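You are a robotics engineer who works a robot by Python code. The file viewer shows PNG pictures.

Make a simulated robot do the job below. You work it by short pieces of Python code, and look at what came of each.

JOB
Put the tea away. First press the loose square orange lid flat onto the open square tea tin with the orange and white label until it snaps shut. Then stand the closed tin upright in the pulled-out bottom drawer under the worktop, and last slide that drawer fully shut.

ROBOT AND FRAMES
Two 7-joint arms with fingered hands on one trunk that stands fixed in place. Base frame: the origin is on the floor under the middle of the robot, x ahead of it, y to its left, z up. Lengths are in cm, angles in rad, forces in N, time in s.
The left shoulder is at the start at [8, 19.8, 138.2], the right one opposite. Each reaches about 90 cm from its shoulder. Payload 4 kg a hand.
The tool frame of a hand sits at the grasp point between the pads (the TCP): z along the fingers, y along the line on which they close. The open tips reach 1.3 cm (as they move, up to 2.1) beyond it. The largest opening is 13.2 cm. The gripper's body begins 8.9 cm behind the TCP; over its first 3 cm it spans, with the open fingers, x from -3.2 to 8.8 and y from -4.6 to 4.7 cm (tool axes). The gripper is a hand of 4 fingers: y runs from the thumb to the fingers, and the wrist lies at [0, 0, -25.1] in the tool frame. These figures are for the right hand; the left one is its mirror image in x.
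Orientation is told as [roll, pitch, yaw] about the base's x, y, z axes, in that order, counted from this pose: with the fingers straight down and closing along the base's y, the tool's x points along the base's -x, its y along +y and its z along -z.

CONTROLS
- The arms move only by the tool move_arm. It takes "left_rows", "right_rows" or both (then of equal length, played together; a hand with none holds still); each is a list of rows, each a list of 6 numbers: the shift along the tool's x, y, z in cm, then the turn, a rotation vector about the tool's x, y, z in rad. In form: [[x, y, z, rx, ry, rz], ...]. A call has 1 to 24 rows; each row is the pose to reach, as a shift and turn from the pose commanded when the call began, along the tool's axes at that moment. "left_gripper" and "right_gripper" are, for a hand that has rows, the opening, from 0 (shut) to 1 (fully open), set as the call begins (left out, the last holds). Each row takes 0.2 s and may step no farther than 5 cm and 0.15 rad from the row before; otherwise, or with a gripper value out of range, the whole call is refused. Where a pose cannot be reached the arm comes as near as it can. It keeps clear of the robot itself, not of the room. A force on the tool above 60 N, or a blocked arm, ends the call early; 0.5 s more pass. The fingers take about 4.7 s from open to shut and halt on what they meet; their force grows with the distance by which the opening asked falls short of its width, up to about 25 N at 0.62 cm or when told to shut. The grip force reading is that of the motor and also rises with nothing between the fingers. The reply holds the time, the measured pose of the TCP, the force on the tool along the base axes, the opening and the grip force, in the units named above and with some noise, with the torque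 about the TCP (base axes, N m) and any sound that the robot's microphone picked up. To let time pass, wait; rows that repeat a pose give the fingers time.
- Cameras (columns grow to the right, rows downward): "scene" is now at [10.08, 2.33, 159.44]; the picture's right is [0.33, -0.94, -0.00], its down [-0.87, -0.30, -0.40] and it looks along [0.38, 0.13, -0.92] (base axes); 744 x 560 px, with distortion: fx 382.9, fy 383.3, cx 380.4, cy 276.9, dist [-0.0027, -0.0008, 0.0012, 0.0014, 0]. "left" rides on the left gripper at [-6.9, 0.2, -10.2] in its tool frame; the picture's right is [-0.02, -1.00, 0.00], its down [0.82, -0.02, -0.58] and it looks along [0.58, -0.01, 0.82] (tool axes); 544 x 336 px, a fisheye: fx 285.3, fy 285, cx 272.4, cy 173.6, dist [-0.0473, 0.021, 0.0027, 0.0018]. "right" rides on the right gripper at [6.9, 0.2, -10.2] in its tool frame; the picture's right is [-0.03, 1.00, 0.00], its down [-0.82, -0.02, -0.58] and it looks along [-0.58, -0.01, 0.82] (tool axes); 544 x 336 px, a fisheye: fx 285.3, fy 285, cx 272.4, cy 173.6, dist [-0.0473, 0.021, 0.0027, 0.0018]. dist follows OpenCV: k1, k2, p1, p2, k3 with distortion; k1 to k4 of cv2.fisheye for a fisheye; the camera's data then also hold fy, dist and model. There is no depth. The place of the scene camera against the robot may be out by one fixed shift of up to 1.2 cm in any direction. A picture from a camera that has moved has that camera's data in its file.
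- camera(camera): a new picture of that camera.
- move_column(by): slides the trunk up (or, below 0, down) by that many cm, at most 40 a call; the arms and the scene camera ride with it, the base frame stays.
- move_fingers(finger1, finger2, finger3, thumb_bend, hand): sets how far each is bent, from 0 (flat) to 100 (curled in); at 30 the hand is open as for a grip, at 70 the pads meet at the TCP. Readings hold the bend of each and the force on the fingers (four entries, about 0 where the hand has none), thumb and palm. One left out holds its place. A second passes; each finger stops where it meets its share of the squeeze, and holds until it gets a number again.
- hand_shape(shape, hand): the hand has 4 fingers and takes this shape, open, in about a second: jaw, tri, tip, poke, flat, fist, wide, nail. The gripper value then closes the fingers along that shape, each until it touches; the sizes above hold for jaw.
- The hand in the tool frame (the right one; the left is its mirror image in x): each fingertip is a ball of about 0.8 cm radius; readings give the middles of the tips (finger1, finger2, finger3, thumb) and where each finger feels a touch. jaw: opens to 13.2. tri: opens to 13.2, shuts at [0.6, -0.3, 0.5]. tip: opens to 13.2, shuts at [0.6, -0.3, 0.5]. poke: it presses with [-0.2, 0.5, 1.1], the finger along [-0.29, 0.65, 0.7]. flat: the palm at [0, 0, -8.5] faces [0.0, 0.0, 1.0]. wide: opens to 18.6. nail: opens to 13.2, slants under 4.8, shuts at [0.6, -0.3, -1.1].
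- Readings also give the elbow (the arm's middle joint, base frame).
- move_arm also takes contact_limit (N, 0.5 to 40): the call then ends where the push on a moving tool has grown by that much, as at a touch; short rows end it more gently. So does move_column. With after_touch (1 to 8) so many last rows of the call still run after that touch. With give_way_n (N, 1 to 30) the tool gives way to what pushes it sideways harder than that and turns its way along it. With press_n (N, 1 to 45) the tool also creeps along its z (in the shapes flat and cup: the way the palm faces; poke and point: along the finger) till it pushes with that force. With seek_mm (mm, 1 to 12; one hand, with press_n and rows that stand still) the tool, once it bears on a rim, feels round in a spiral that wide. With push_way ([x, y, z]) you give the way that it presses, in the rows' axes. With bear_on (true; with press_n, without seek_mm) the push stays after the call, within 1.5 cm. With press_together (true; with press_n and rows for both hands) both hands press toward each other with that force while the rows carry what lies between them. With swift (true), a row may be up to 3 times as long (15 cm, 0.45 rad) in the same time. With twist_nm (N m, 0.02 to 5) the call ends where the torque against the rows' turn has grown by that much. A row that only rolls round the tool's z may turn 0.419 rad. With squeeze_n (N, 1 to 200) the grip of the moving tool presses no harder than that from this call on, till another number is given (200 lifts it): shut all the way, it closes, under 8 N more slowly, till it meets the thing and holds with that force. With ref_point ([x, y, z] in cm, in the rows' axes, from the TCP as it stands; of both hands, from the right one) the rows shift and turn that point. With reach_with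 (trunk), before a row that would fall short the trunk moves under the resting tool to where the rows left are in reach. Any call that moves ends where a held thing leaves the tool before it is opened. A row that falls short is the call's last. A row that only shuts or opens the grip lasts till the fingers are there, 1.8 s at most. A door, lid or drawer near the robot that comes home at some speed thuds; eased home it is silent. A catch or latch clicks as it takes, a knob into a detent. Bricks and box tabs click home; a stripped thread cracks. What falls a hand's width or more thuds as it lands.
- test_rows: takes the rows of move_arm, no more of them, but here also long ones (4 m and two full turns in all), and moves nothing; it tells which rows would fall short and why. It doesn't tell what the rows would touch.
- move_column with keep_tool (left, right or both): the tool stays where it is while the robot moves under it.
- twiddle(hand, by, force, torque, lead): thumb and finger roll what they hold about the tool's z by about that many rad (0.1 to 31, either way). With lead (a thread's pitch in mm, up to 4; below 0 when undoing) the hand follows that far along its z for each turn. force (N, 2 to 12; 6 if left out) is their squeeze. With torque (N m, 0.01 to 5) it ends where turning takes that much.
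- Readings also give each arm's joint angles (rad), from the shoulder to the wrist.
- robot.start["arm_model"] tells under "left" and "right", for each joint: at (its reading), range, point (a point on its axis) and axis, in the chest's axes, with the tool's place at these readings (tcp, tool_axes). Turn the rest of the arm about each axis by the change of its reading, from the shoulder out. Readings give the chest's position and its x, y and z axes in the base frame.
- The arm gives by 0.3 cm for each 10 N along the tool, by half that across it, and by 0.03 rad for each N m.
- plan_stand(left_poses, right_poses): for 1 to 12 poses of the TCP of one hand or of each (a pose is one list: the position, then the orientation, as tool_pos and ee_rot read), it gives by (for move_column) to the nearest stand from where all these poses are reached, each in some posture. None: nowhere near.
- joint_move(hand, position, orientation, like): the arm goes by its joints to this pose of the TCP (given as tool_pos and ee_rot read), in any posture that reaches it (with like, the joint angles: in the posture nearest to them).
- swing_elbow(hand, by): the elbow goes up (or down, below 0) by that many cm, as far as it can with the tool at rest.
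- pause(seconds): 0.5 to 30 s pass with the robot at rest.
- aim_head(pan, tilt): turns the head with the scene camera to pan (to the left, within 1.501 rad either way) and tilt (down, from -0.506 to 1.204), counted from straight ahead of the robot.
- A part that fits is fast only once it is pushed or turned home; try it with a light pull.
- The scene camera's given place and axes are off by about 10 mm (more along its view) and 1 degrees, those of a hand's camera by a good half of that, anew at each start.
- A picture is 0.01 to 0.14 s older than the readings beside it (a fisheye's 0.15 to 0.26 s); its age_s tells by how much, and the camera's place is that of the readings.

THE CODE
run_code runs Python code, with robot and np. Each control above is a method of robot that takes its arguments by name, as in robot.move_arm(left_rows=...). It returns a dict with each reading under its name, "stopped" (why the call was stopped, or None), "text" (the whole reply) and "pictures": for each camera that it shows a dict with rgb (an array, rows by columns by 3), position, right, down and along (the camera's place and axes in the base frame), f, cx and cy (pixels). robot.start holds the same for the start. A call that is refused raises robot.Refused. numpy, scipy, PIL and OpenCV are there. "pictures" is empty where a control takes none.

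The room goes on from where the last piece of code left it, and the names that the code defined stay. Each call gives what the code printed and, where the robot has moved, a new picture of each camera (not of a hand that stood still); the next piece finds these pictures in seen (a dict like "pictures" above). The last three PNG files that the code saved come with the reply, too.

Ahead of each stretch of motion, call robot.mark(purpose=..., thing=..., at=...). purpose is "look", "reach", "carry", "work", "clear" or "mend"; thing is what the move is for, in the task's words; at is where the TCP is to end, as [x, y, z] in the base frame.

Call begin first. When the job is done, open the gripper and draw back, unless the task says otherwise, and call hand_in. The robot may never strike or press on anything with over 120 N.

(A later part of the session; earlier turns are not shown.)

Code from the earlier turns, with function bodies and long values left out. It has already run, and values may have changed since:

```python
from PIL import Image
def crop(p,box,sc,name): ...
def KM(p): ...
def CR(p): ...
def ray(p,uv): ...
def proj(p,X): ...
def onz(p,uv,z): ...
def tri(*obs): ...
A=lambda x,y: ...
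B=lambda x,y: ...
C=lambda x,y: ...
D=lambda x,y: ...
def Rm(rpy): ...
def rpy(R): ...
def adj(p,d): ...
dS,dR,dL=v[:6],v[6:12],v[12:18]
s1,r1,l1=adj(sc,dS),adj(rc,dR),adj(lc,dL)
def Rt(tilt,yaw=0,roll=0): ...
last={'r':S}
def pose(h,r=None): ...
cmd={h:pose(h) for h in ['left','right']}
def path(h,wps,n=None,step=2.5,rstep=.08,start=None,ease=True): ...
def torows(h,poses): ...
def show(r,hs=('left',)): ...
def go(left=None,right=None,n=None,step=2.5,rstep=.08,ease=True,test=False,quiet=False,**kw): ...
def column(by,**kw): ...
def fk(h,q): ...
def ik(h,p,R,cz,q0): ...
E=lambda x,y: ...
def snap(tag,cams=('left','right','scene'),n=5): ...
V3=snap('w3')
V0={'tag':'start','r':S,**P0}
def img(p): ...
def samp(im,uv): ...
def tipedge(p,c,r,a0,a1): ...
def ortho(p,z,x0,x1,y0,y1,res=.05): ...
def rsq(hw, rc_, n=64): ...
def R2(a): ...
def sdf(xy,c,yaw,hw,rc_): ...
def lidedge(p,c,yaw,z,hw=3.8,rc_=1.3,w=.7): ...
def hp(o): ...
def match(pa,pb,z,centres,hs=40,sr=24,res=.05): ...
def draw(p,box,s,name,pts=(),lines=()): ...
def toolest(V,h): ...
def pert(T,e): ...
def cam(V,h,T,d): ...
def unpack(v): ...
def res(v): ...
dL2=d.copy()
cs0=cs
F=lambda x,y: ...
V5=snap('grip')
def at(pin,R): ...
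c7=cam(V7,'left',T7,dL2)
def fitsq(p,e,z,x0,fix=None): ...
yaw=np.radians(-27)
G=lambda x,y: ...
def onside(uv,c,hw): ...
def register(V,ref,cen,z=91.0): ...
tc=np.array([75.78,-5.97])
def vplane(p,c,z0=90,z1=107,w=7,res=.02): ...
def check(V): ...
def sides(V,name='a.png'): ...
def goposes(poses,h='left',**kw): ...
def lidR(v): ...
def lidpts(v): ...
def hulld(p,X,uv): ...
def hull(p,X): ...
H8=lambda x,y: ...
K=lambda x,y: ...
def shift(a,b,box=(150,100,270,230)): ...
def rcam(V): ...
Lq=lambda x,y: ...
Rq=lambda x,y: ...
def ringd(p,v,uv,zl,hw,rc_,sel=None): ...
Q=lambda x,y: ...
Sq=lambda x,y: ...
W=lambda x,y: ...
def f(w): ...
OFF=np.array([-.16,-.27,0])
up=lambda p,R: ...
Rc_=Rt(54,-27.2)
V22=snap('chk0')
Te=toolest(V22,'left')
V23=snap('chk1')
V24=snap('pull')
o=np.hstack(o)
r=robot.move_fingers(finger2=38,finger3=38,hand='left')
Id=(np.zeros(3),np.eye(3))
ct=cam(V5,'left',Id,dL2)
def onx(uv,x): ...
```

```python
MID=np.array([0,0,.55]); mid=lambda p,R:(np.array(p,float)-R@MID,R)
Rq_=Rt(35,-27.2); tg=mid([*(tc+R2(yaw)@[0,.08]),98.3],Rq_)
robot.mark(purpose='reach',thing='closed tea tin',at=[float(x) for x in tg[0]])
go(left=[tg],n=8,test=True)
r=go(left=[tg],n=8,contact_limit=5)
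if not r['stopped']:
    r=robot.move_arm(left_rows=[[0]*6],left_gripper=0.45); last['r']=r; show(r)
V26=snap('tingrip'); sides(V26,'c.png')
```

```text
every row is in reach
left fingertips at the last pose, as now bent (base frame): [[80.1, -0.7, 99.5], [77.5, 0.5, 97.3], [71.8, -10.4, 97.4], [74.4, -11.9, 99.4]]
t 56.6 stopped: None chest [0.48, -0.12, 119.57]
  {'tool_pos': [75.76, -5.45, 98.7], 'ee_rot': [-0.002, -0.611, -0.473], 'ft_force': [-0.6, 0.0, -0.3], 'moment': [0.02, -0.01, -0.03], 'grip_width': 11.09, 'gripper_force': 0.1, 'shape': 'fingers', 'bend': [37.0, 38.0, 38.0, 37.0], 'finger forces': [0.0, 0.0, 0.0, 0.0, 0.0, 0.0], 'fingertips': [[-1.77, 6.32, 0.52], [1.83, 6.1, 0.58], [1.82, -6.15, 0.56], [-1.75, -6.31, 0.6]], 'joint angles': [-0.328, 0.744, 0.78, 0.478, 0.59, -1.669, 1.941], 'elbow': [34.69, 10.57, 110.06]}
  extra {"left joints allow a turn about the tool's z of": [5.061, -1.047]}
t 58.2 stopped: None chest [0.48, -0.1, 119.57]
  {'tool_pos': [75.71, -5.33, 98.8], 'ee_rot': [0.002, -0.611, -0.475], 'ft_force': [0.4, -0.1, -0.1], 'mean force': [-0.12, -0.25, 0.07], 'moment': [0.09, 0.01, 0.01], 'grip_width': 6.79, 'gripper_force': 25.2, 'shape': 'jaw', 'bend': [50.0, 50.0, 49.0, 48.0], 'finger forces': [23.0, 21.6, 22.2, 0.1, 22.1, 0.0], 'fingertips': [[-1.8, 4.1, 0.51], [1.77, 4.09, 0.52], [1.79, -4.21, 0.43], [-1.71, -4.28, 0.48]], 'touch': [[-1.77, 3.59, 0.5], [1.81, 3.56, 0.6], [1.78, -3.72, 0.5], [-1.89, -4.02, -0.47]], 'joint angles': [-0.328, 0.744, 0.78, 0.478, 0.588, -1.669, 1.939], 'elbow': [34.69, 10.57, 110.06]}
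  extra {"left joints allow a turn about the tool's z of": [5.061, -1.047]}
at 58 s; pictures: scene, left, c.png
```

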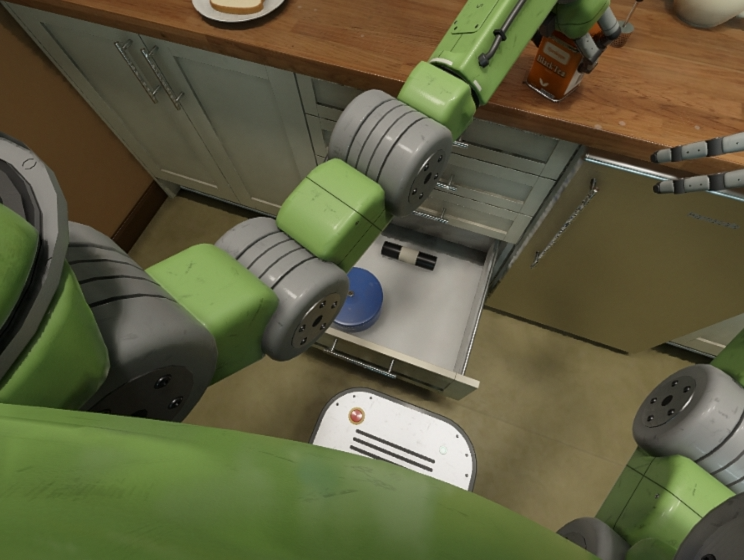

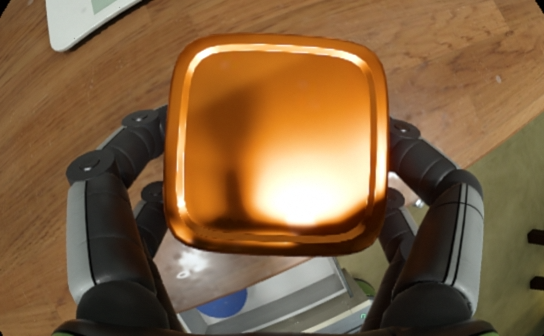

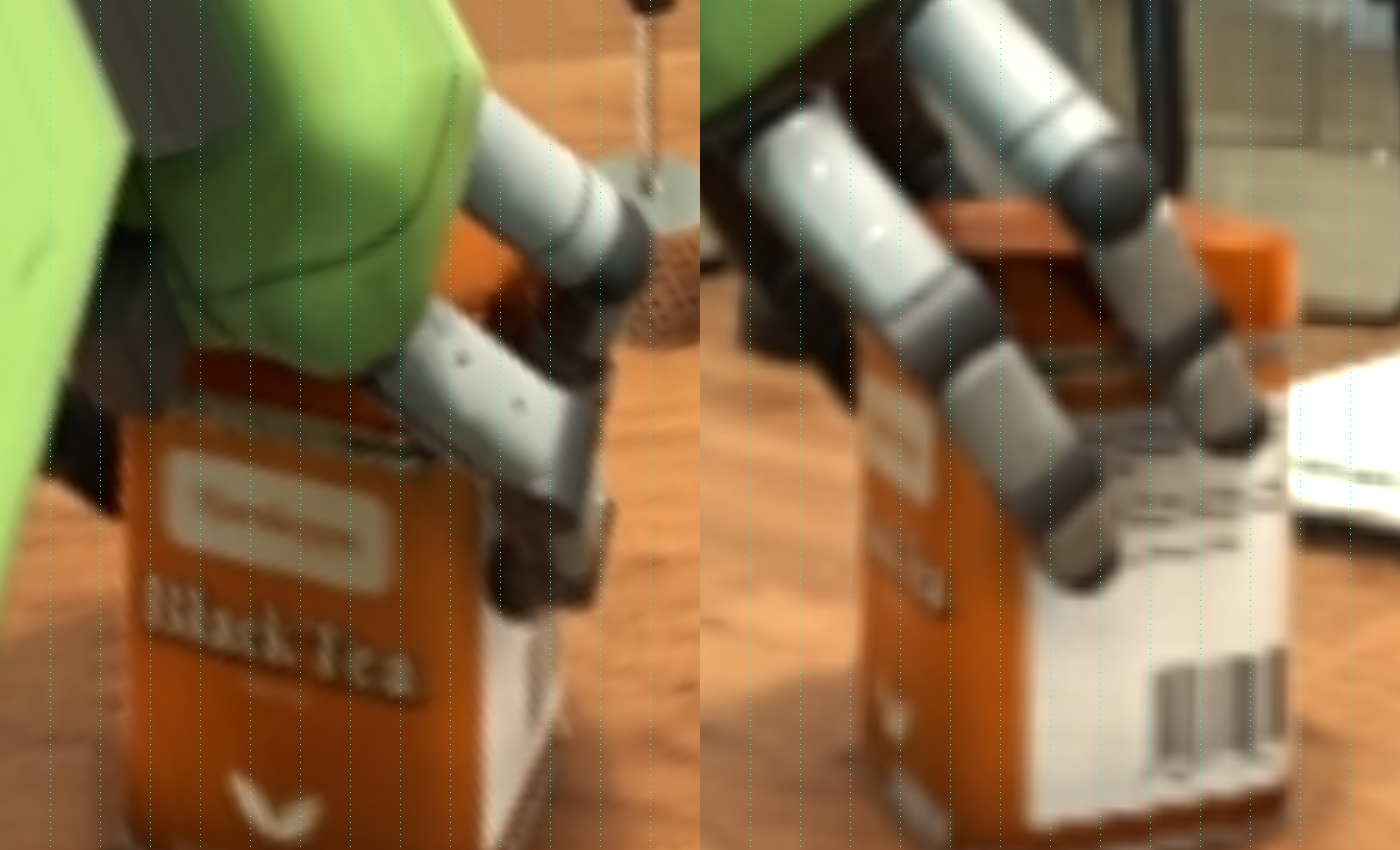

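```python
cA=cam(V0,'left',toolest(V0,'left'),dL2); cB,cC=cs0[0],cs0[1]; s3=adj(V3['scene'],dS)
print('floor FL',*tri((cA,D(230,340)),(cB,E(566,810)),(cC,E(577,838)),(c7,E(632,915))))
print('floor FR',*tri((cA,D(892,372)),(cB,E(936,820)),(cC,E(942,857))))
print('wall top FL',*tri((cA,D(187,408)),(cB,E(530,855)),(cC,E(540,887)),(c7,E(607,975))))
print('front top R outer',*tri((cA,D(1058,538)),(cB,E(1006,917)),(cC,E(1008,955)),(s1,B(818,1033)),(s3,(478.5,387))))
print('handle L',*tri((cA,D(433,535)),(cB,E(651,932)),(cC,E(661,964)),(s1,B(292,897))))
print('handle R',*tri((cA,D(748,548)),(cB,E(824,937)),(cC,E(830,972)),(s1,B(540,990)),(c7,E(922,939))))
print('knob',*tri((cA,D(411,173)),(cB,E(647,734)),(s1,B(381,690)),(c7,E(658,815)),(s3,(351,295))))
print('cabinet front',onz(s1,[B(286,320),B(955,526)],41.3))
q=np.array(last['r']['left_joint angles'])
for n,p,R,cz in [('back',[57,4,100],Rt(35,-20),119.6),('low',[57,4,72],Rt(35,-20),91.6),('mid',[57,4,48],Rt(35,-20),91.6),('dr',[57,4,25],Rt(35,-20),91.6),('dr',[57,4,23],Rt(35,-20),91.6),('dr',[57,4,23],Rt(35,-20),89),('dr',[57,4,23],Rt(35,0),89),
   ('up',[50,10,48],Rt(25,0),89),('over',[26,22,46],Rt(5,0),89),('push0',[23,22,38],Rt(5,0),89),('push1',[45,22,38],Rt(30,0),89),('push2',[68,22,38],Rt(50,0),89)]:
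    q,e,pts=ik('left',np.array(p,float),R,cz,q); print(n,q,round(e,2),'j3',pts[2],'j4',pts[3],'j5',pts[4],'wrist',pts[5])
crop(V3['scene'],(280,100,580,420),4,'a.png')
```

```text
floor FL [32.78 40.11 19.62] [0.11 0.19 0.44 0.42]
floor FR [33.38 -9.98 20.47] [0.34 0.22 0.5 ]
wall top FL [31.71 41.17 33.88] [0.19 0.07 0.65 0.6 ]
front top R outer [ 29.47 -15.02  42.57] [0.17 0.08 0.07 0.42 0.28]
handle L [25.5  25.23 39.98] [0.07 0.18 0.25 0.32]
handle R [25.47  5.07 39.44] [0.12 0.32 0.12 0.15 0.38]
knob [46.81 27.27 27.36] [0.06 0.14 0.38 0.27 0.12]
cabinet front [[ 72.71  45.81  41.3 ]
 [ 72.76 -15.29  41.3 ]]
back [-0.29 -0.22  1.44  1.15  0.82 -2.21  2.31] 0.0 j3 [  4.47  20.69 103.24] j4 [ 20.79  15.78 101.01] j5 [ 29.73  13.08 105.58] wrist [ 43.46   8.93 120.59]
low [-0.29 -0.22  1.44  1.15  0.82 -2.21  2.31] 0.0 j3 [ 4.47 20.69 75.24] j4 [20.79 15.78 73.01] j5 [29.73 13.08 77.58] wrist [43.46  8.93 92.59]
mid [-0.29 -0.37  0.99  1.2   0.45 -1.44  1.93] 0.0 j3 [ 2.11 21.4  75.98] j4 [14.31 17.74 64.45] j5 [24.22 14.74 63.4 ] wrist [43.46  8.93 68.59]
dr [-0.29  0.02  0.4   0.74  0.23 -0.64  1.64] 0.0 j3 [ 8.25 19.55 74.85] j4 [18.03 16.61 61.03] j5 [25.23 14.44 53.85] wrist [43.45  8.93 45.58]
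dr [-0.29  0.1   0.32  0.66  0.21 -0.55  1.6 ] 0.0 j3 [ 9.54 19.16 74.93] j4 [19.28 16.23 61.09] j5 [25.91 14.23 53.33] wrist [43.45  8.93 43.58]
dr [-0.29 -0.    0.42  0.76  0.23 -0.67  1.65] 0.0 j3 [ 7.93 19.64 72.25] j4 [17.7  16.71 58.42] j5 [25.05 14.49 51.41] wrist [43.45  8.93 43.58]
dr [-0.43  0.06  0.35  0.78 -0.2  -0.77  2.44] 0.0 j3 [ 8.89 19.21 72.28] j4 [18.02 15.11 58.32] j5 [25.04 11.93 51.34] wrist [42.59  4.   43.59]
up [-0.3  -0.56  1.14  1.37  0.47 -1.86  2.44] 0.0 j3 [-0.64 22.27 74.83] j4 [11.03 18.71 62.74] j5 [20.97 15.66 63.04] wrist [39.38 10.   70.78]
over [ 0.15 -1.15  1.01  2.02  0.83 -2.26  2.24] 0.0 j3 [-7.24 17.38 82.17] j4 [-6.   17.57 65.03] j5 [ 4.28 19.1  64.62] wrist [23.81 22.   71.03]
push0 [ 0.18 -1.12  0.76  1.99  0.62 -1.88  1.99] 0.0 j3 [-6.91 16.91 81.64] j4 [-9.37 16.46 64.64] j5 [ 0.44 18.26 61.68] wrist [20.81 22.   63.03]
push1 [ 0.1  -0.64  0.66  1.7   0.46 -1.42  1.87] 0.0 j3 [-2.04 18.67 75.54] j4 [ 1.86 19.06 58.82] j5 [12.   20.03 56.7 ] wrist [32.43 22.   59.76]
push2 [ 0.06  0.03  0.38  1.15  0.28 -0.8   1.69] 0.0 j3 [ 8.41 19.66 72.25] j4 [18.35 20.24 58.25] j5 [28.03 20.8  54.49] wrist [48.75 22.   54.15]
at 58 s; pictures: a.png
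```

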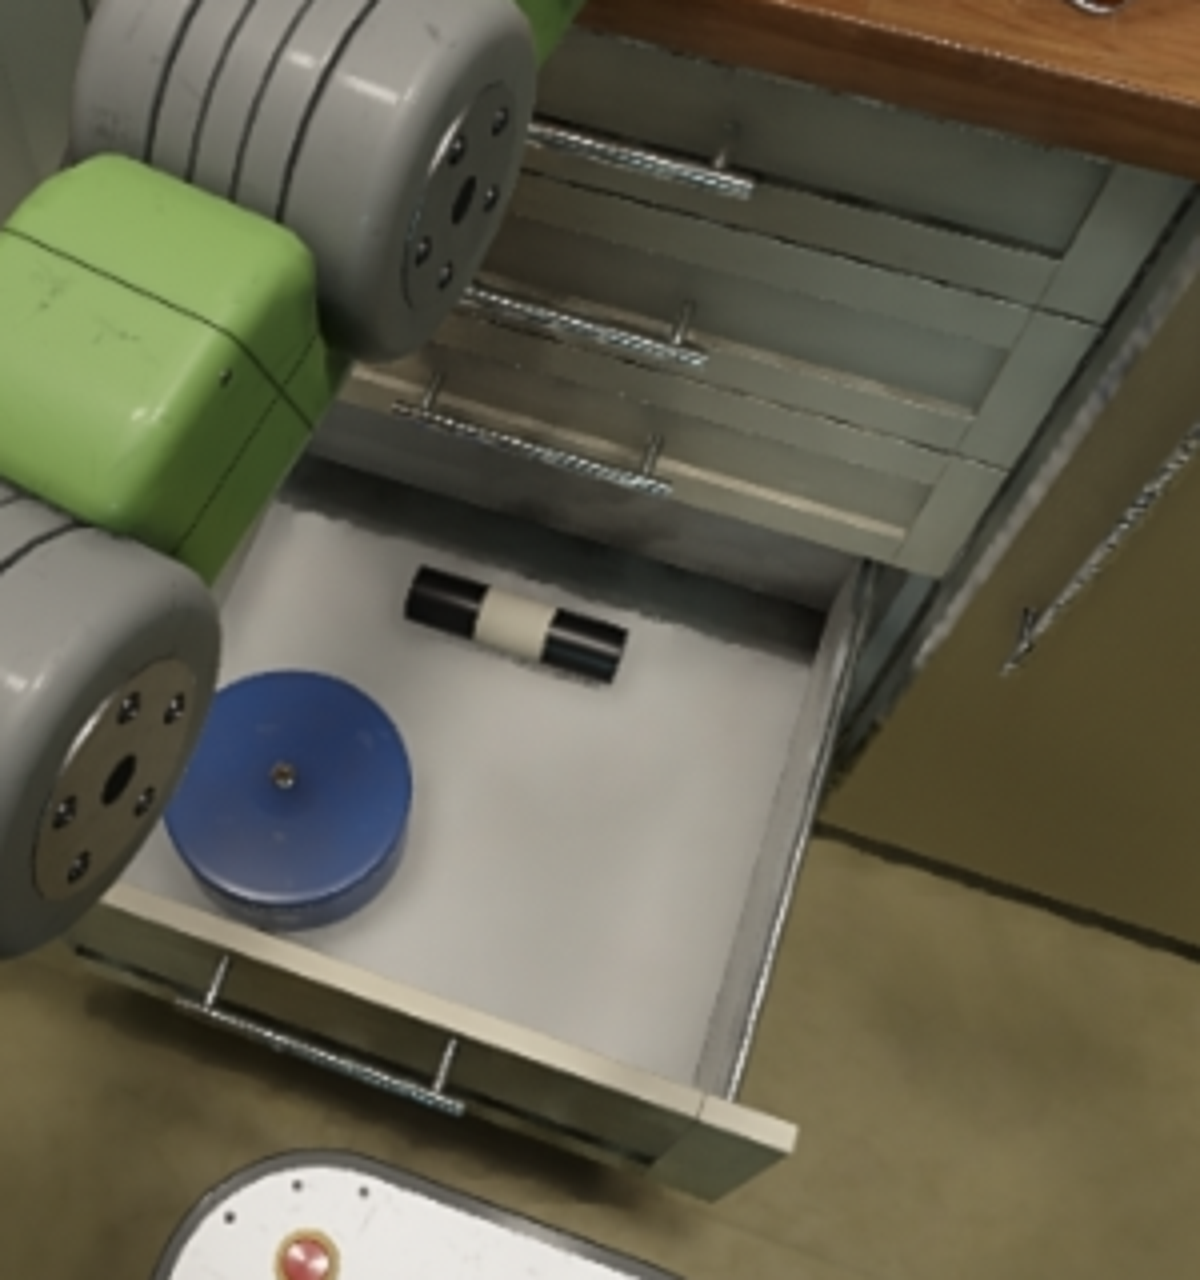

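```python
robot.mark(purpose='carry',thing='closed tea tin into the bottom drawer',at=[57,3,27.3])
p=cmd['left'][0]
wps=[(p+[-.5,.2,2.6],Rq_),([67,-1.5,102.2],Rt(35,-23)),([59,2,100.5],Rt(35,-19)),([57,3,91],Rt(35,-15)),([57,3,76],Rt(35,-9))]
go(left=wps,n=24,test=True)
r=go(left=wps,n=24)
if not r['stopped']:
    r=column(-27)
V27=snap('overdrawer')
crop(V27['scene'],(240,0,640,400),3,'a.png')
```

```text
every row is in reach
left fingertips at the last pose, as now bent (base frame): [[59.6, 7.0, 76.7], [56.6, 7.5, 74.6], [55.3, -0.7, 74.6], [58.2, -1.3, 76.7]]
t 63.5 stopped: None chest [0.29, -0.11, 119.23]
  {'tool_pos': [56.99, 3.31, 76.1], 'ee_rot': [0.006, -0.61, -0.163], 'ft_force': [0.1, -0.6, -2.8], 'moment': [-0.03, 0.02, 0.0], 'grip_width': 6.77, 'gripper_force': 24.4, 'shape': 'jaw', 'bend': [50.0, 50.0, 50.0, 48.0], 'finger forces': [23.3, 21.8, 23.0, 0.0, 22.4, 0.1], 'fingertips': [[-1.8, 4.1, 0.51], [1.77, 4.09, 0.52], [1.79, -4.21, 0.43], [-1.71, -4.28, 0.48]], 'touch': [[-1.82, 3.56, 0.43], [1.74, 3.57, 0.64], [1.86, -3.68, 0.49], [-1.85, -4.01, -0.38]], 'joint angles': [-0.389, -0.408, 1.107, 1.103, 0.262, -1.424, 2.218], 'elbow': [14.28, 17.22, 93.35]}
  extra {"left joints allow a turn about the tool's z of": [5.236, -0.698]}
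t 67.2 stopped: None chest [0.15, -0.08, 92.66]
  {'tool_pos': [56.97, 3.34, 49.24], 'ee_rot': [0.006, -0.61, -0.163], 'ft_force': [-0.5, 0.4, -2.6], 'moment': [0.04, 0.01, 0.01], 'grip_width': 6.77, 'gripper_force': 24.7, 'shape': 'jaw', 'bend': [50.0, 50.0, 50.0, 48.0], 'finger forces': [23.4, 21.8, 23.1, 0.0, 22.3, 0.0], 'fingertips': [[-1.8, 4.1, 0.51], [1.77, 4.09, 0.52], [1.79, -4.21, 0.43], [-1.71, -4.28, 0.48]], 'touch': [[-1.85, 3.57, 0.56], [1.75, 3.63, 0.59], [1.72, -3.77, 0.52], [-2.01, -3.98, -0.36]], 'joint angles': [-0.387, -0.36, 0.993, 1.194, 0.278, -1.459, 2.227], 'elbow': [14.44, 17.2, 65.69]}
  {'tool_pos': [53.86, -25.02, 76.02], 'ee_rot': [0.002, -0.611, 0.624], 'ft_force': [-0.3, 0.4, -0.1], 'moment': [0.0, -0.01, -0.03], 'grip_width': 13.17, 'gripper_force': 0.0, 'shape': 'jaw', 'bend': [30.0, 30.0, 30.0, 30.0], 'finger forces': [0.0, 0.1, 0.1, 0.0, 0.1, 0.0], 'fingertips': [[1.85, 7.34, 0.5], [-1.83, 7.34, 0.56], [-1.82, -7.38, 0.5], [1.79, -7.39, 0.5]], 'joint angles': [0.384, -0.236, 1.62, 1.016, 2.627, 2.611, -0.175], 'elbow': [20.2, -24.61, 76.53]}
at 67 s; pictures: scene, right, left, a.png
```

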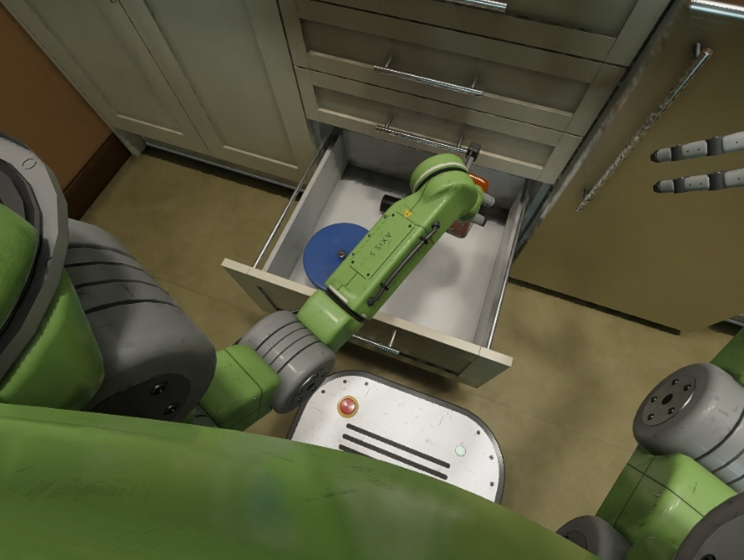

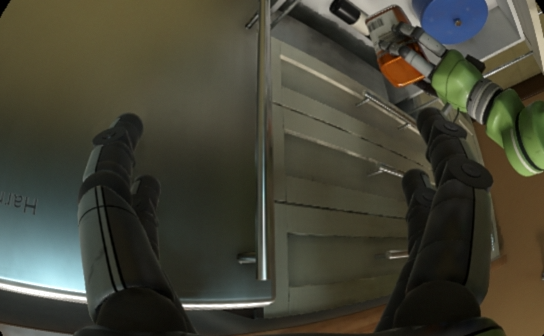

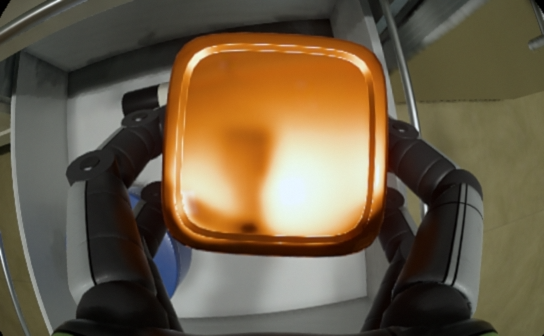

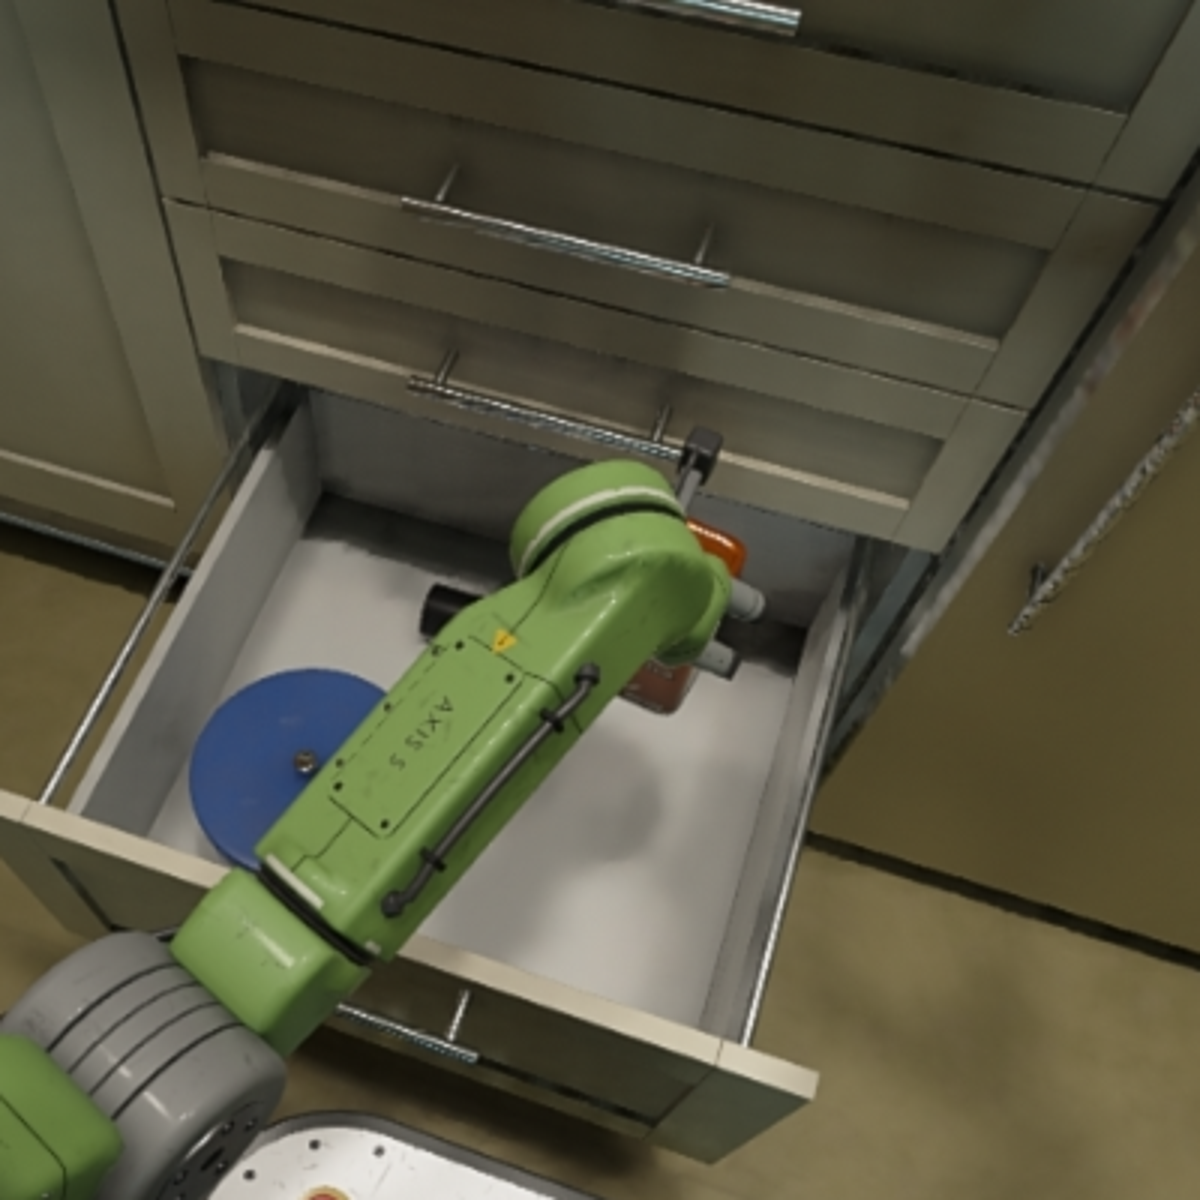

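```python
s27=adj(V27['scene'],dS); c27=cam(V27,'left',toolest(V27,'left'),dL2)
Z=lambda x,y:(240+(x+.5)/3-.5,(y+.5)/3-.5); Y3=lambda x,y:(280+(x+.5)/4-.5,100+(y+.5)/4-.5)
fr=tri((cA,D(892,372)),(cB,E(936,820)),(cC,E(942,857)),(c27,(367,296))); print('floor FR',*fr)
print('floor BL',*tri((s1,B(388,392)),(s27,Z(323,491)),(c27,(68,70))))
print('front R',*tri((s1,B(818,1033)),(s3,Y3(794,1153)),(s27,Z(814,1099)),(cA,D(1058,538))))
print('front R bottom',*tri((s1,B(757,1065)),(s3,Y3(712,1202)),(s27,Z(711,1163))))
print('cab R',*tri((s1,B(955,526)),(s3,Y3(939,579)),(s27,Z(938,554))))
print('h3 L',*tri((s1,B(480,377)),(s3,Y3(392,406)),(s27,Z(407,383)),(r1,C(592,246))))
print('handle R',*tri((s27,Z(477,1058)),(cA,D(748,548)),(cB,E(824,937))))
Rd=Rt(35,-2)
cmd['left']=(cmd['left'][0],Rt(35,-9))
go(left=[([56.5,3.3,31],Rd),([56.5,3.3,25],Rd)],test=True)
if 17<fr[0][2]<21.5:
    r=go(left=[([56.5,3.3,31],Rd)],n=14)
    V28=snap('low')
```

```text
floor FR [ 33.15 -10.1   19.72] [0.27 0.17 0.59 0.2 ]
floor BL [81.01 40.61 18.52] [0.68 0.14 0.55]
front R [ 29.45 -14.91  42.77] [0.42 0.05 0.25 0.22]
front R bottom [ 28.57 -13.94  19.22] [0.07 0.02 0.09]
cab R [ 71.09 -14.66  44.41] [0.17 0.09 0.1 ]
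h3 L [68.22 25.4  50.24] [0.03 0.23 0.32 0.48]
handle R [25.82  5.24 39.81] [0.14 0.19 0.15]
every row is in reach
left fingertips at the last pose, as now bent (base frame): [[58.6, 7.3, 25.5], [55.6, 7.4, 23.4], [55.3, -0.9, 23.4], [58.3, -1.1, 25.5]]
t 71.2 stopped: None chest [0.16, -0.09, 92.66]
  {'tool_pos': [56.62, 3.08, 30.97], 'ee_rot': [0.001, -0.606, -0.042], 'ft_force': [0.5, -0.2, -2.8], 'moment': [0.0, 0.02, -0.01], 'grip_width': 6.77, 'gripper_force': 25.1, 'shape': 'jaw', 'bend': [50.0, 50.0, 50.0, 48.0], 'finger forces': [23.5, 21.8, 23.1, 0.0, 22.4, 0.1], 'fingertips': [[-1.8, 4.1, 0.51], [1.77, 4.09, 0.52], [1.79, -4.21, 0.43], [-1.71, -4.28, 0.48]], 'touch': [[-1.78, 3.61, 0.43], [1.84, 3.57, 0.53], [1.82, -3.63, 0.52], [-1.89, -4.04, -0.33]], 'joint angles': [-0.436, -0.103, 0.571, 0.853, -0.084, -0.904, 2.372], 'elbow': [16.09, 16.19, 62.73]}
  extra {"left joints allow a turn about the tool's z of": [5.411, -0.524]}
at 71 s; pictures: scene, left
```

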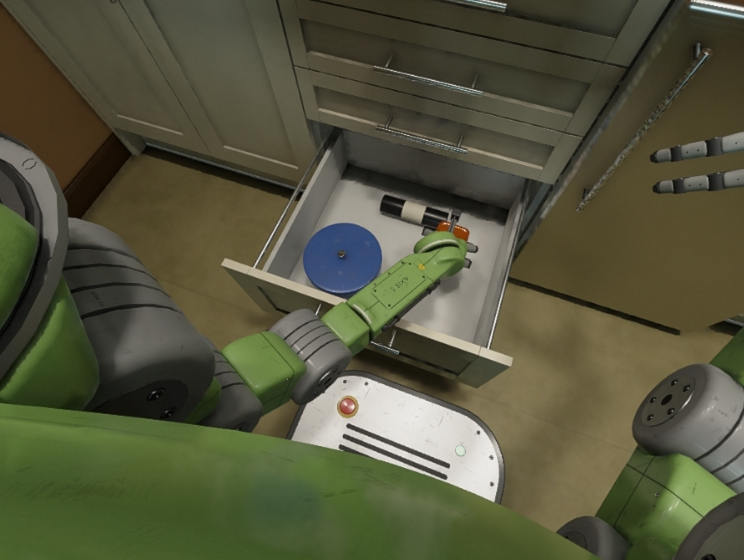

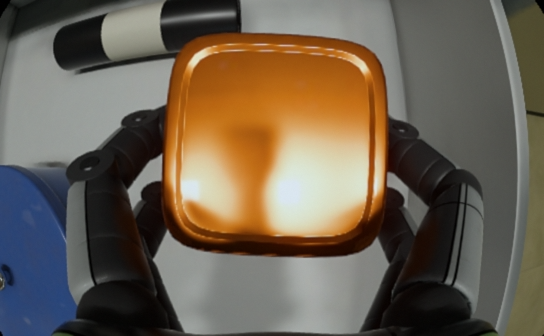

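```python
r=go(left=[([56.5,3.3,25],Rd)],n=17,ease=False,contact_limit=4)
print(r['text'][-200:])
```

```text
t 74.7 stopped: stopped in row 15 (left hand): the force on the tool changed by as much as was asked; the commanded pose now lies on the row's line, as far along as the tool got chest [0.16, -0.09, 92.66]
  {'tool_pos': [56.92, 3.25, 26.31], 'ee_rot': [0.001, -0.606, -0.042], 'ft_force': [-0.6, -0.1, -1.9], 'moment': [0.03, -0.02, -0.01], 'grip_width': 6.77, 'gripper_force': 24.4, 'shape': 'jaw', 'bend': [50.0, 50.0, 50.0, 48.0], 'finger forces': [24.1, 21.7, 23.3, 0.1, 22.7, 0.1], 'fingertips': [[-1.8, 4.1, 0.51], [1.77, 4.09, 0.52], [1.79, -4.21, 0.43], [-1.71, -4.28, 0.48]], 'touch': [[-1.81, 3.57, 0.5], [1.81, 3.61, 0.64], [1.7, -3.7, 0.5], [-1.82, -3.97, -0.37]], 'joint angles': [-0.433, 0.035, 0.417, 0.717, -0.192, -0.733, 2.4], 'elbow': [18.18, 14.92, 62.42]}
  extra {"left joints allow a turn about the tool's z of": [5.585, -0.524], 'stopped in row 15 (left hand)': "the force on the tool changed by as much as was asked; the commanded pose now lies on the row's line, as far along as the tool got"}
, 1.0]]
head pan, tilt: [0.333, 1.155]
stopped in row 15 (left hand): the force on the tool changed by as much as was asked; the commanded pose now lies on the row's line, as far along as the tool got
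at 75 s; pictures: scene, left
```

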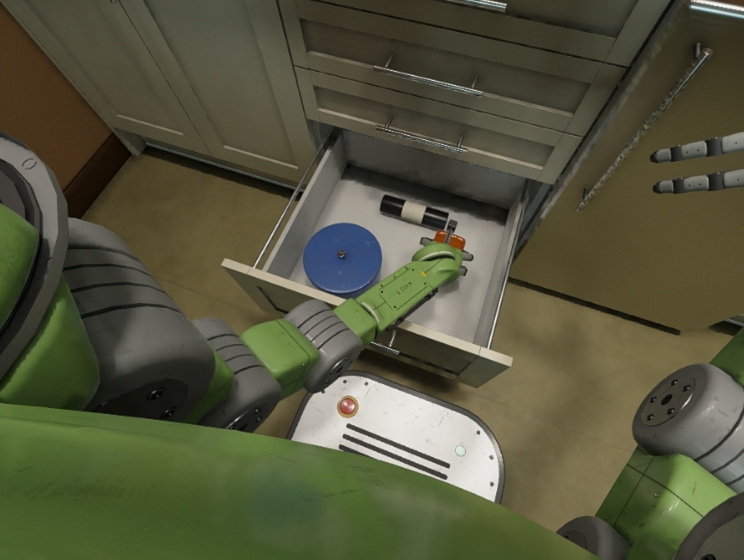

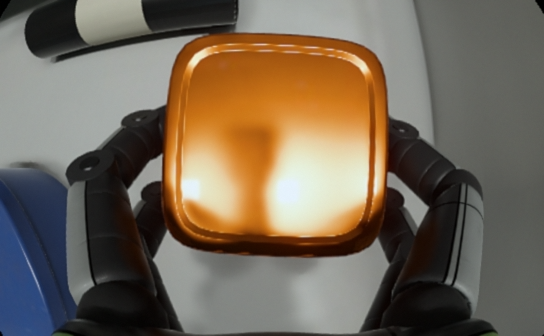

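```python
robot.mark(purpose='clear',thing='closed tea tin standing in the drawer',at=[52,5,44])
p,R=cmd['left']
r=goposes([(p+[0,0,-.15],R)]*6,left_gripper=.85)
V29=snap('placed')
crop(V29['left'],(0,0,544,336),2,'a.png')
```

```text
t 76.4 stopped: None chest [0.14, -0.09, 92.66]
  {'tool_pos': [56.71, 3.36, 26.2], 'ee_rot': [0.001, -0.609, -0.039], 'ft_force': [0.2, -0.4, 0.3], 'mean force': [0.09, -0.23, 0.28], 'moment': [0.0, 0.0, 0.0], 'grip_width': 11.17, 'gripper_force': 0.1, 'shape': 'jaw', 'bend': [36.0, 36.0, 36.0, 37.0], 'finger forces': [0.0, 0.0, 0.1, 0.1, 0.0, 0.0], 'fingertips': [[-1.74, 6.29, 0.43], [1.84, 6.4, 0.59], [1.83, -6.39, 0.66], [-1.89, -6.43, 0.55]], 'joint angles': [-0.433, 0.04, 0.41, 0.712, -0.197, -0.724, 2.402], 'elbow': [18.41, 15.03, 62.26]}
  extra {"left joints allow a turn about the tool's z of": [5.585, -0.524]}
at 76 s; pictures: scene, left, a.png
```

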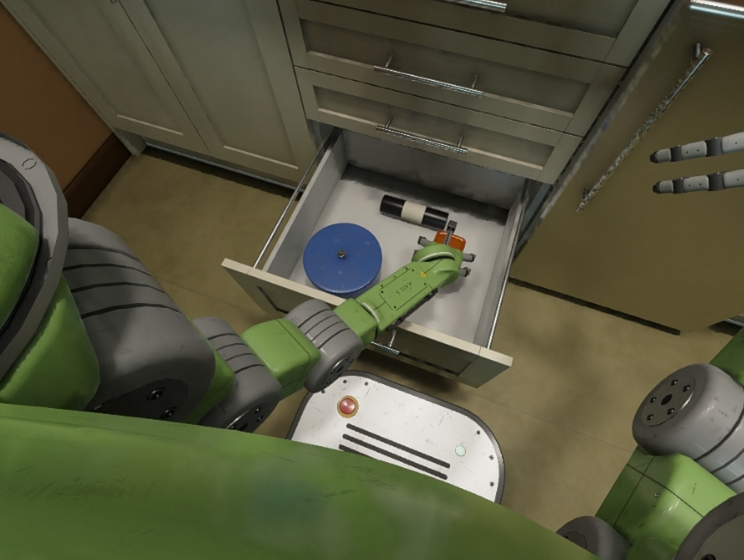

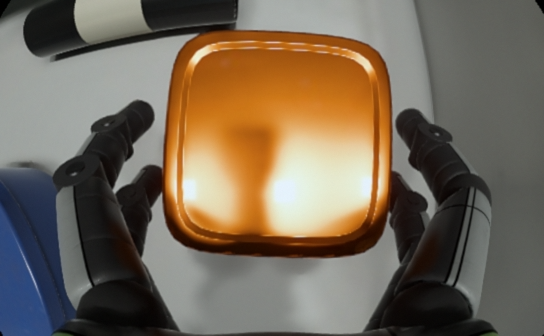

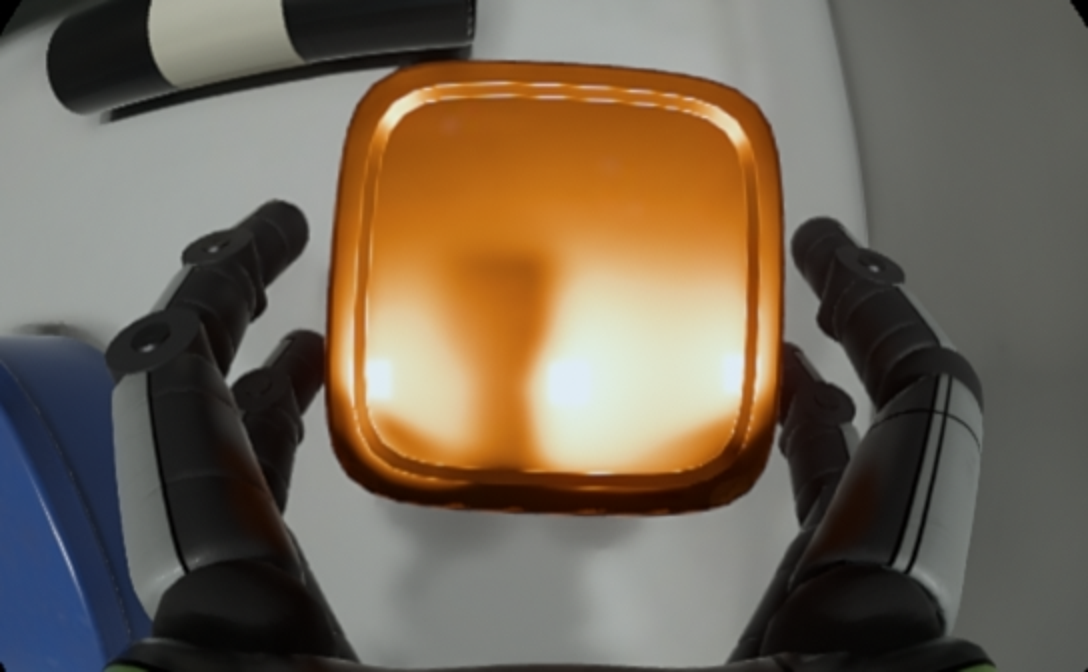

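```python
p,R=cmd['left']; print(p)
FT=np.array([-1.8,0,.55]); ft=lambda p,R:(np.array(p,float)-R@FT,R)
w1=[(p+[-2.2,0,7],Rd),([50,8,45],Rt(30,0))]
for t0,yy in [(15,33.5),(20,33.5),(25,33.5),(20,37)]:
    w2=[([38,23,48],Rt(t0+4)),([27,yy-1,47.5],Rt(t0)),ft([26,yy,40],Rt(t0))]
    w3=[ft([40,yy,39.7],Rt(t0+12)),ft([55,yy,39.7],Rt(45)),ft([71.5,yy,39.7],Rt(50))]
    print(t0,yy,robot.test_rows(left_rows=torows('left',[(np.array(a,float),b) for a,b in w1+w2+w3]))['text'])
    q=np.array(last['r']['left_joint angles'])
    for a,b in w1+w2+w3:
        q,e,pts=ik('left',np.array(a,float),b,92.66,q); print('  ',q,round(e,2),'j3',pts[2],'j4',pts[3],'wrist',pts[5])
```

```text
[56.92  3.25 26.16]
15 33.5 left hand would fall short: row 4, 5, 6 (row 4: the arm would meet the robot's body; short by 7.3 cm and 0.035 rad; another posture of the arm reaches the last pose; with reach_with the robot looks for a place from which the rows are in reach)
left fingertips at the last pose, as now bent (base frame): [[70.9, 39.9, 39.8], [68.7, 40.0, 37.0], [68.8, 27.2, 37.0], [71.0, 27.2, 39.8]]
   [-0.46 -0.22  0.65  0.97 -0.05 -1.    2.4 ] 0.0 j3 [ 4.67 21.25 76.3 ] j4 [13.89 16.74 62.52] wrist [40.31  3.75 53.75]
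   [-0.38 -0.58  1.    1.33  0.25 -1.5   2.4 ] 0.0 j3 [-0.55 23.   78.59] j4 [ 8.92 19.28 64.75] wrist [37.44  8.   66.76]
   [ 0.15 -0.99  1.11  1.71  0.62 -1.82  2.  ] 0.0 j3 [-5.91 17.51 83.4 ] j4 [-0.22 18.39 67.22] wrist [29.82 23.   71.76]
   [ 0.8  -1.12  1.06  1.86  0.83 -1.97  1.44] 0.0 j3 [-2.61  8.81 85.36] j4 [-0.81 10.62 68.37] wrist [20.49 32.5  71.77]
   [ 0.96 -1.04  0.87  1.77  0.75 -1.75  1.14] 0.0 j3 [-0.31  7.76 84.13] j4 [ 0.15  8.36 66.97] wrist [17.61 33.5  64.34]
   [ 0.64 -0.77  0.81  1.57  0.71 -1.47  1.32] 0.0 j3 [-1.44 12.69 80.6 ] j4 [ 2.09 15.28 63.99] wrist [26.73 33.5  61.76]
   [ 0.47 -0.41  0.63  1.3   0.7  -0.98  1.19] 0.0 j3 [ 2.02 16.65 77.26] j4 [ 8.49 19.89 61.68] wrist [35.56 33.5  56.58]
   [ 0.31  0.21  0.35  0.81  0.62 -0.67  1.16] 0.0 j3 [11.31 20.73 76.29] j4 [22.8  24.45 64.07] wrist [50.67 33.5  54.82]
20 33.5 left hand would fall short: row 4, 5, 6 (row 4: the arm would meet the robot's body; short by 13.3 cm and 0.07 rad; another posture of the arm reaches the last pose; with reach_with the robot looks for a place from which the rows are in reach)
left fingertips at the last pose, as now bent (base frame): [[70.9, 39.9, 39.8], [68.7, 40.0, 37.0], [68.8, 27.2, 37.0], [71.0, 27.2, 39.8]]
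   [-0.46 -0.22  0.65  0.97 -0.05 -1.    2.4 ] 0.0 j3 [ 4.67 21.25 76.3 ] j4 [13.89 16.74 62.52] wrist [40.31  3.75 53.75]
   [-0.38 -0.58  1.    1.33  0.25 -1.5   2.4 ] 0.0 j3 [-0.55 23.   78.59] j4 [ 8.92 19.28 64.75] wrist [37.44  8.   66.76]
   [ 0.17 -1.02  1.03  1.8   0.58 -1.68  1.91] 0.0 j3 [-6.14 17.25 83.81] j4 [-2.27 17.91 67.08] wrist [27.78 23.   70.96]
   [ 0.89 -1.13  0.99  1.92  0.87 -1.88  1.31] 0.0 j3 [-1.64  7.83 85.54] j4 [-0.87  8.73 68.4 ] wrist [18.4  32.5  71.11]
   [ 1.07 -1.04  0.81  1.8   0.82 -1.69  0.99] 0.0 j3 [ 1.04  6.93 84.15] j4 [ 0.94  6.68 66.97] wrist [15.52 33.5  63.51]
   [ 0.69 -0.78  0.75  1.61  0.76 -1.37  1.19] 0.0 j3 [-1.19 12.12 80.76] j4 [ 1.26 14.11 63.87] wrist [24.86 33.5  60.52]
   [ 0.47 -0.4   0.61  1.31  0.7  -0.99  1.19] 0.0 j3 [ 2.11 16.7  77.22] j4 [ 8.48 19.89 61.58] wrist [35.56 33.5  56.58]
   [ 0.31  0.21  0.34  0.82  0.62 -0.68  1.16] 0.0 j3 [11.37 20.74 76.3 ] j4 [22.78 24.45 64.01] wrist [50.67 33.5  54.82]
25 33.5 left hand would fall short: row 3, 4, 5, 6, 7, 8 (row 3: the arm would meet the robot's body; short by 3.5 cm and 0.0 rad; another posture of the arm reaches the last pose; with reach_with the robot looks for a place from which the rows are in reach)
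left fingertips at the last pose, as now bent (base frame): [[70.9, 39.9, 39.8], [68.7, 40.0, 37.0], [68.8, 27.2, 37.0], [71.0, 27.2, 39.8]]
   [-0.46 -0.22  0.65  0.97 -0.05 -1.    2.4 ] 0.0 j3 [ 4.67 21.25 76.3 ] j4 [13.89 16.74 62.52] wrist [40.31  3.75 53.75]
   [-0.38 -0.58  1.    1.33  0.25 -1.5   2.4 ] 0.0 j3 [-0.55 23.   78.59] j4 [ 8.92 19.28 64.75] wrist [37.44  8.   66.76]
   [ 0.19 -1.04  0.95  1.87  0.54 -1.53  1.83] 0.0 j3 [-6.33 16.95 84.21] j4 [-4.25 17.35 67.16] wrist [25.82 23.   69.98]
   [ 0.99 -1.14  0.93  1.96  0.93 -1.81  1.17] 0.0 j3 [-0.41  6.86 85.67] j4 [-0.4   6.82 68.49] wrist [16.38 32.5  70.27]
   [ 1.19 -1.03  0.76  1.82  0.91 -1.66  0.84] 0.0 j3 [ 2.61  6.24 84.08] j4 [ 2.26  5.26 66.93] wrist [13.51 33.5  62.51]
   [ 0.74 -0.79  0.7   1.62  0.83 -1.27  1.05] 0.0 j3 [-0.84 11.57 80.85] j4 [ 0.73 12.98 63.8 ] wrist [23.1  33.5  59.12]
   [ 0.47 -0.4   0.61  1.31  0.7  -0.99  1.19] 0.0 j3 [ 2.15 16.72 77.2 ] j4 [ 8.47 19.88 61.54] wrist [35.56 33.5  56.58]
   [ 0.31  0.22  0.34  0.83  0.62 -0.68  1.16] 0.0 j3 [11.39 20.75 76.31] j4 [22.77 24.45 63.98] wrist [50.67 33.5  54.82]
20 37 left hand would fall short: row 4, 5, 6 (row 4: the arm would meet the robot's body; short by 15.9 cm and 0.07 rad; another posture of the arm reaches the last pose; with reach_with the robot looks for a place from which the rows are in reach)
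left fingertips at the last pose, as now bent (base frame): [[70.9, 43.4, 39.8], [68.7, 43.5, 37.0], [68.8, 30.7, 37.0], [71.0, 30.7, 39.8]]
   [-0.46 -0.22  0.65  0.97 -0.05 -1.    2.4 ] 0.0 j3 [ 4.67 21.25 76.3 ] j4 [13.89 16.74 62.52] wrist [40.31  3.75 53.75]
   [-0.38 -0.58  1.    1.33  0.25 -1.5   2.4 ] 0.0 j3 [-0.55 23.   78.59] j4 [ 8.92 19.28 64.75] wrist [37.44  8.   66.76]
   [ 0.17 -1.02  1.03  1.8   0.58 -1.68  1.91] 0.0 j3 [-6.14 17.25 83.81] j4 [-2.27 17.91 67.08] wrist [27.78 23.   70.96]
   [ 1.   -1.04  1.03  1.82  0.94 -1.97  1.26] 0.0 j3 [ 0.14  7.41 84.22] j4 [ 2.01 10.28 67.39] wrist [18.4  36.   71.11]
   [ 1.16 -0.95  0.85  1.71  0.87 -1.78  0.95] 0.0 j3 [ 2.52  7.13 82.88] j4 [ 3.33  8.9  65.81] wrist [15.52 37.   63.51]
   [ 0.8  -0.71  0.77  1.53  0.83 -1.44  1.11] 0.0 j3 [ 0.3  11.76 79.98] j4 [ 3.55 15.07 63.43] wrist [24.86 37.   60.52]
   [ 0.56 -0.35  0.62  1.25  0.78 -1.04  1.09] 0.0 j3 [ 3.14 16.6  76.89] j4 [ 9.93 20.86 61.69] wrist [35.56 37.   56.58]
   [ 0.39  0.28  0.32  0.76  0.72 -0.69  1.03] 0.0 j3 [12.2  21.36 76.56] j4 [23.71 26.04 64.7 ] wrist [50.67 37.   54.82]
at 76 s; pictures: scene
```

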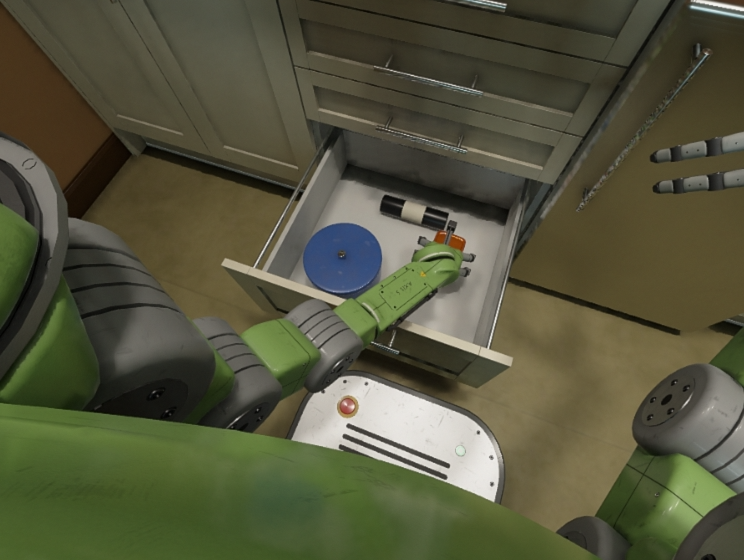

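```python
yy=-3.0
for t0 in (12,18):
    w1=[(p+[-2.2,0,7],Rd),([49,2.5,44.5],Rt(30,-4))]
    w2=[([38,0,48],Rt(t0+6,-8)),([28,yy+.5,47.5],Rt(t0,-8)),ft([26,yy,40],Rt(t0,-8))]
    w3=[ft([40,yy,39.7],Rt(t0+12,-8)),ft([55,yy,39.7],Rt(45,-8)),ft([71.5,yy,39.7],Rt(50,-8))]
    print(t0,yy,robot.test_rows(left_rows=torows('left',[(np.array(a,float),b) for a,b in w1+w2+w3]))['text'])
    q=np.array(last['r']['left_joint angles'])
    for a,b in w1+w2+w3:
        q,e,pts=ik('left',np.array(a,float),b,92.66,q); print('  ',q,round(e,2),'j3',pts[2],'j4',pts[3],'wrist',pts[5])
```

```text
12 -3.0 left hand would fall short: row 5 (row 5: joint 2, 7 at its end (1 is at the shoulder); short by 4.2 cm and 0.0 rad; another posture of the arm reaches the last pose; with reach_with the robot looks for a place from which the rows are in reach)
left fingertips at the last pose, as now bent (base frame): [[72.0, 3.3, 39.9], [69.8, 3.7, 37.0], [68.1, -9.0, 37.0], [70.3, -9.3, 39.9]]
   [-0.46 -0.22  0.65  0.97 -0.05 -1.    2.4 ] 0.0 j3 [ 4.67 21.25 76.3 ] j4 [13.89 16.74 62.52] wrist [40.31  3.75 53.75]
   [-0.52 -0.53  0.99  1.28  0.21 -1.5   2.47] 0.0 j3 [ 0.55 23.86 78.21] j4 [ 9.82 18.6  64.73] wrist [36.47  3.38 66.26]
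   [-0.69 -0.79  1.24  1.39  0.45 -1.91  2.72] 0.0 j3 [-1.21 27.24 80.83] j4 [ 6.95 20.5  67.3 ] wrist [30.31  1.08 71.9 ]
   [-0.96 -1.09  1.52  1.28  0.47 -1.91  3.  ] 0.0 j3 [-0.58 31.9  84.98] j4 [ 5.32 23.46 71.23] wrist [22.83 -1.77 72.08]
   [-1.08 -1.15  1.54  1.07  0.31 -1.59  3.  ] 0.51 j3 [ 0.68 33.16 85.85] j4 [ 5.31 24.61 71.69] wrist [19.46 -1.75 64.68]
   [-0.81 -0.85  1.38  0.94  0.11 -1.36  2.7 ] 0.0 j3 [-0.78 28.76 81.59] j4 [ 7.27 20.38 68.93] wrist [28.03 -1.32 62.43]
   [-0.62 -0.46  1.05  0.79 -0.29 -0.85  2.55] 0.0 j3 [ 1.87 24.   77.65] j4 [11.93 16.81 65.72] wrist [35.76 -0.3  56.59]
   [-0.43  0.28  0.54  0.43 -0.39 -0.53  2.37] 0.0 j3 [12.15 17.7  76.57] j4 [25.54 11.55 67.74] wrist [50.87 -0.1  54.83]
18 -3.0 left hand would fall short: row 4, 5 (row 4: joint 2, 7 at its end (1 is at the shoulder); short by 1.1 cm and 0.017 rad; another posture of the arm reaches the last pose; with reach_with the robot looks for a place from which the rows are in reach)
left fingertips at the last pose, as now bent (base frame): [[72.0, 3.3, 39.9], [69.8, 3.7, 37.0], [68.1, -9.0, 37.0], [70.3, -9.3, 39.9]]
   [-0.46 -0.22  0.65  0.97 -0.05 -1.    2.4 ] 0.0 j3 [ 4.67 21.25 76.3 ] j4 [13.89 16.74 62.52] wrist [40.31  3.75 53.75]
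   [-0.52 -0.53  0.99  1.28  0.21 -1.5   2.47] 0.0 j3 [ 0.55 23.86 78.21] j4 [ 9.82 18.6  64.73] wrist [36.47  3.38 66.26]
   [-0.74 -0.82  1.16  1.5   0.33 -1.79  2.71] 0.0 j3 [-1.16 27.97 81.28] j4 [ 5.45 21.97 66.6 ] wrist [27.88  1.42 70.96]
   [-1.02 -1.15  1.49  1.35  0.33 -1.8   3.  ] 0.43 j3 [-0.08 32.73 85.85] j4 [ 4.65 25.07 71.22] wrist [20.68 -1.14 71.35]
   [-1.11 -1.15  1.43  1.18  0.21 -1.52  3.  ] 1.71 j3 [ 1.09 33.37 85.85] j4 [ 4.73 26.16 70.69] wrist [18.09 -0.64 63.83]
   [-0.86 -0.87  1.28  1.05 -0.02 -1.28  2.76] 0.0 j3 [-0.4  29.33 81.79] j4 [ 6.21 21.71 67.88] wrist [25.74 -1.   61.04]
   [-0.62 -0.45  1.01  0.84 -0.28 -0.87  2.54] 0.0 j3 [ 2.04 23.89 77.55] j4 [11.82 16.89 65.29] wrist [35.76 -0.29 56.59]
   [-0.43  0.28  0.52  0.46 -0.38 -0.54  2.37] 0.0 j3 [12.19 17.68 76.58] j4 [25.44 11.6  67.49] wrist [50.87 -0.1  54.83]
at 76 s; pictures: scene
```

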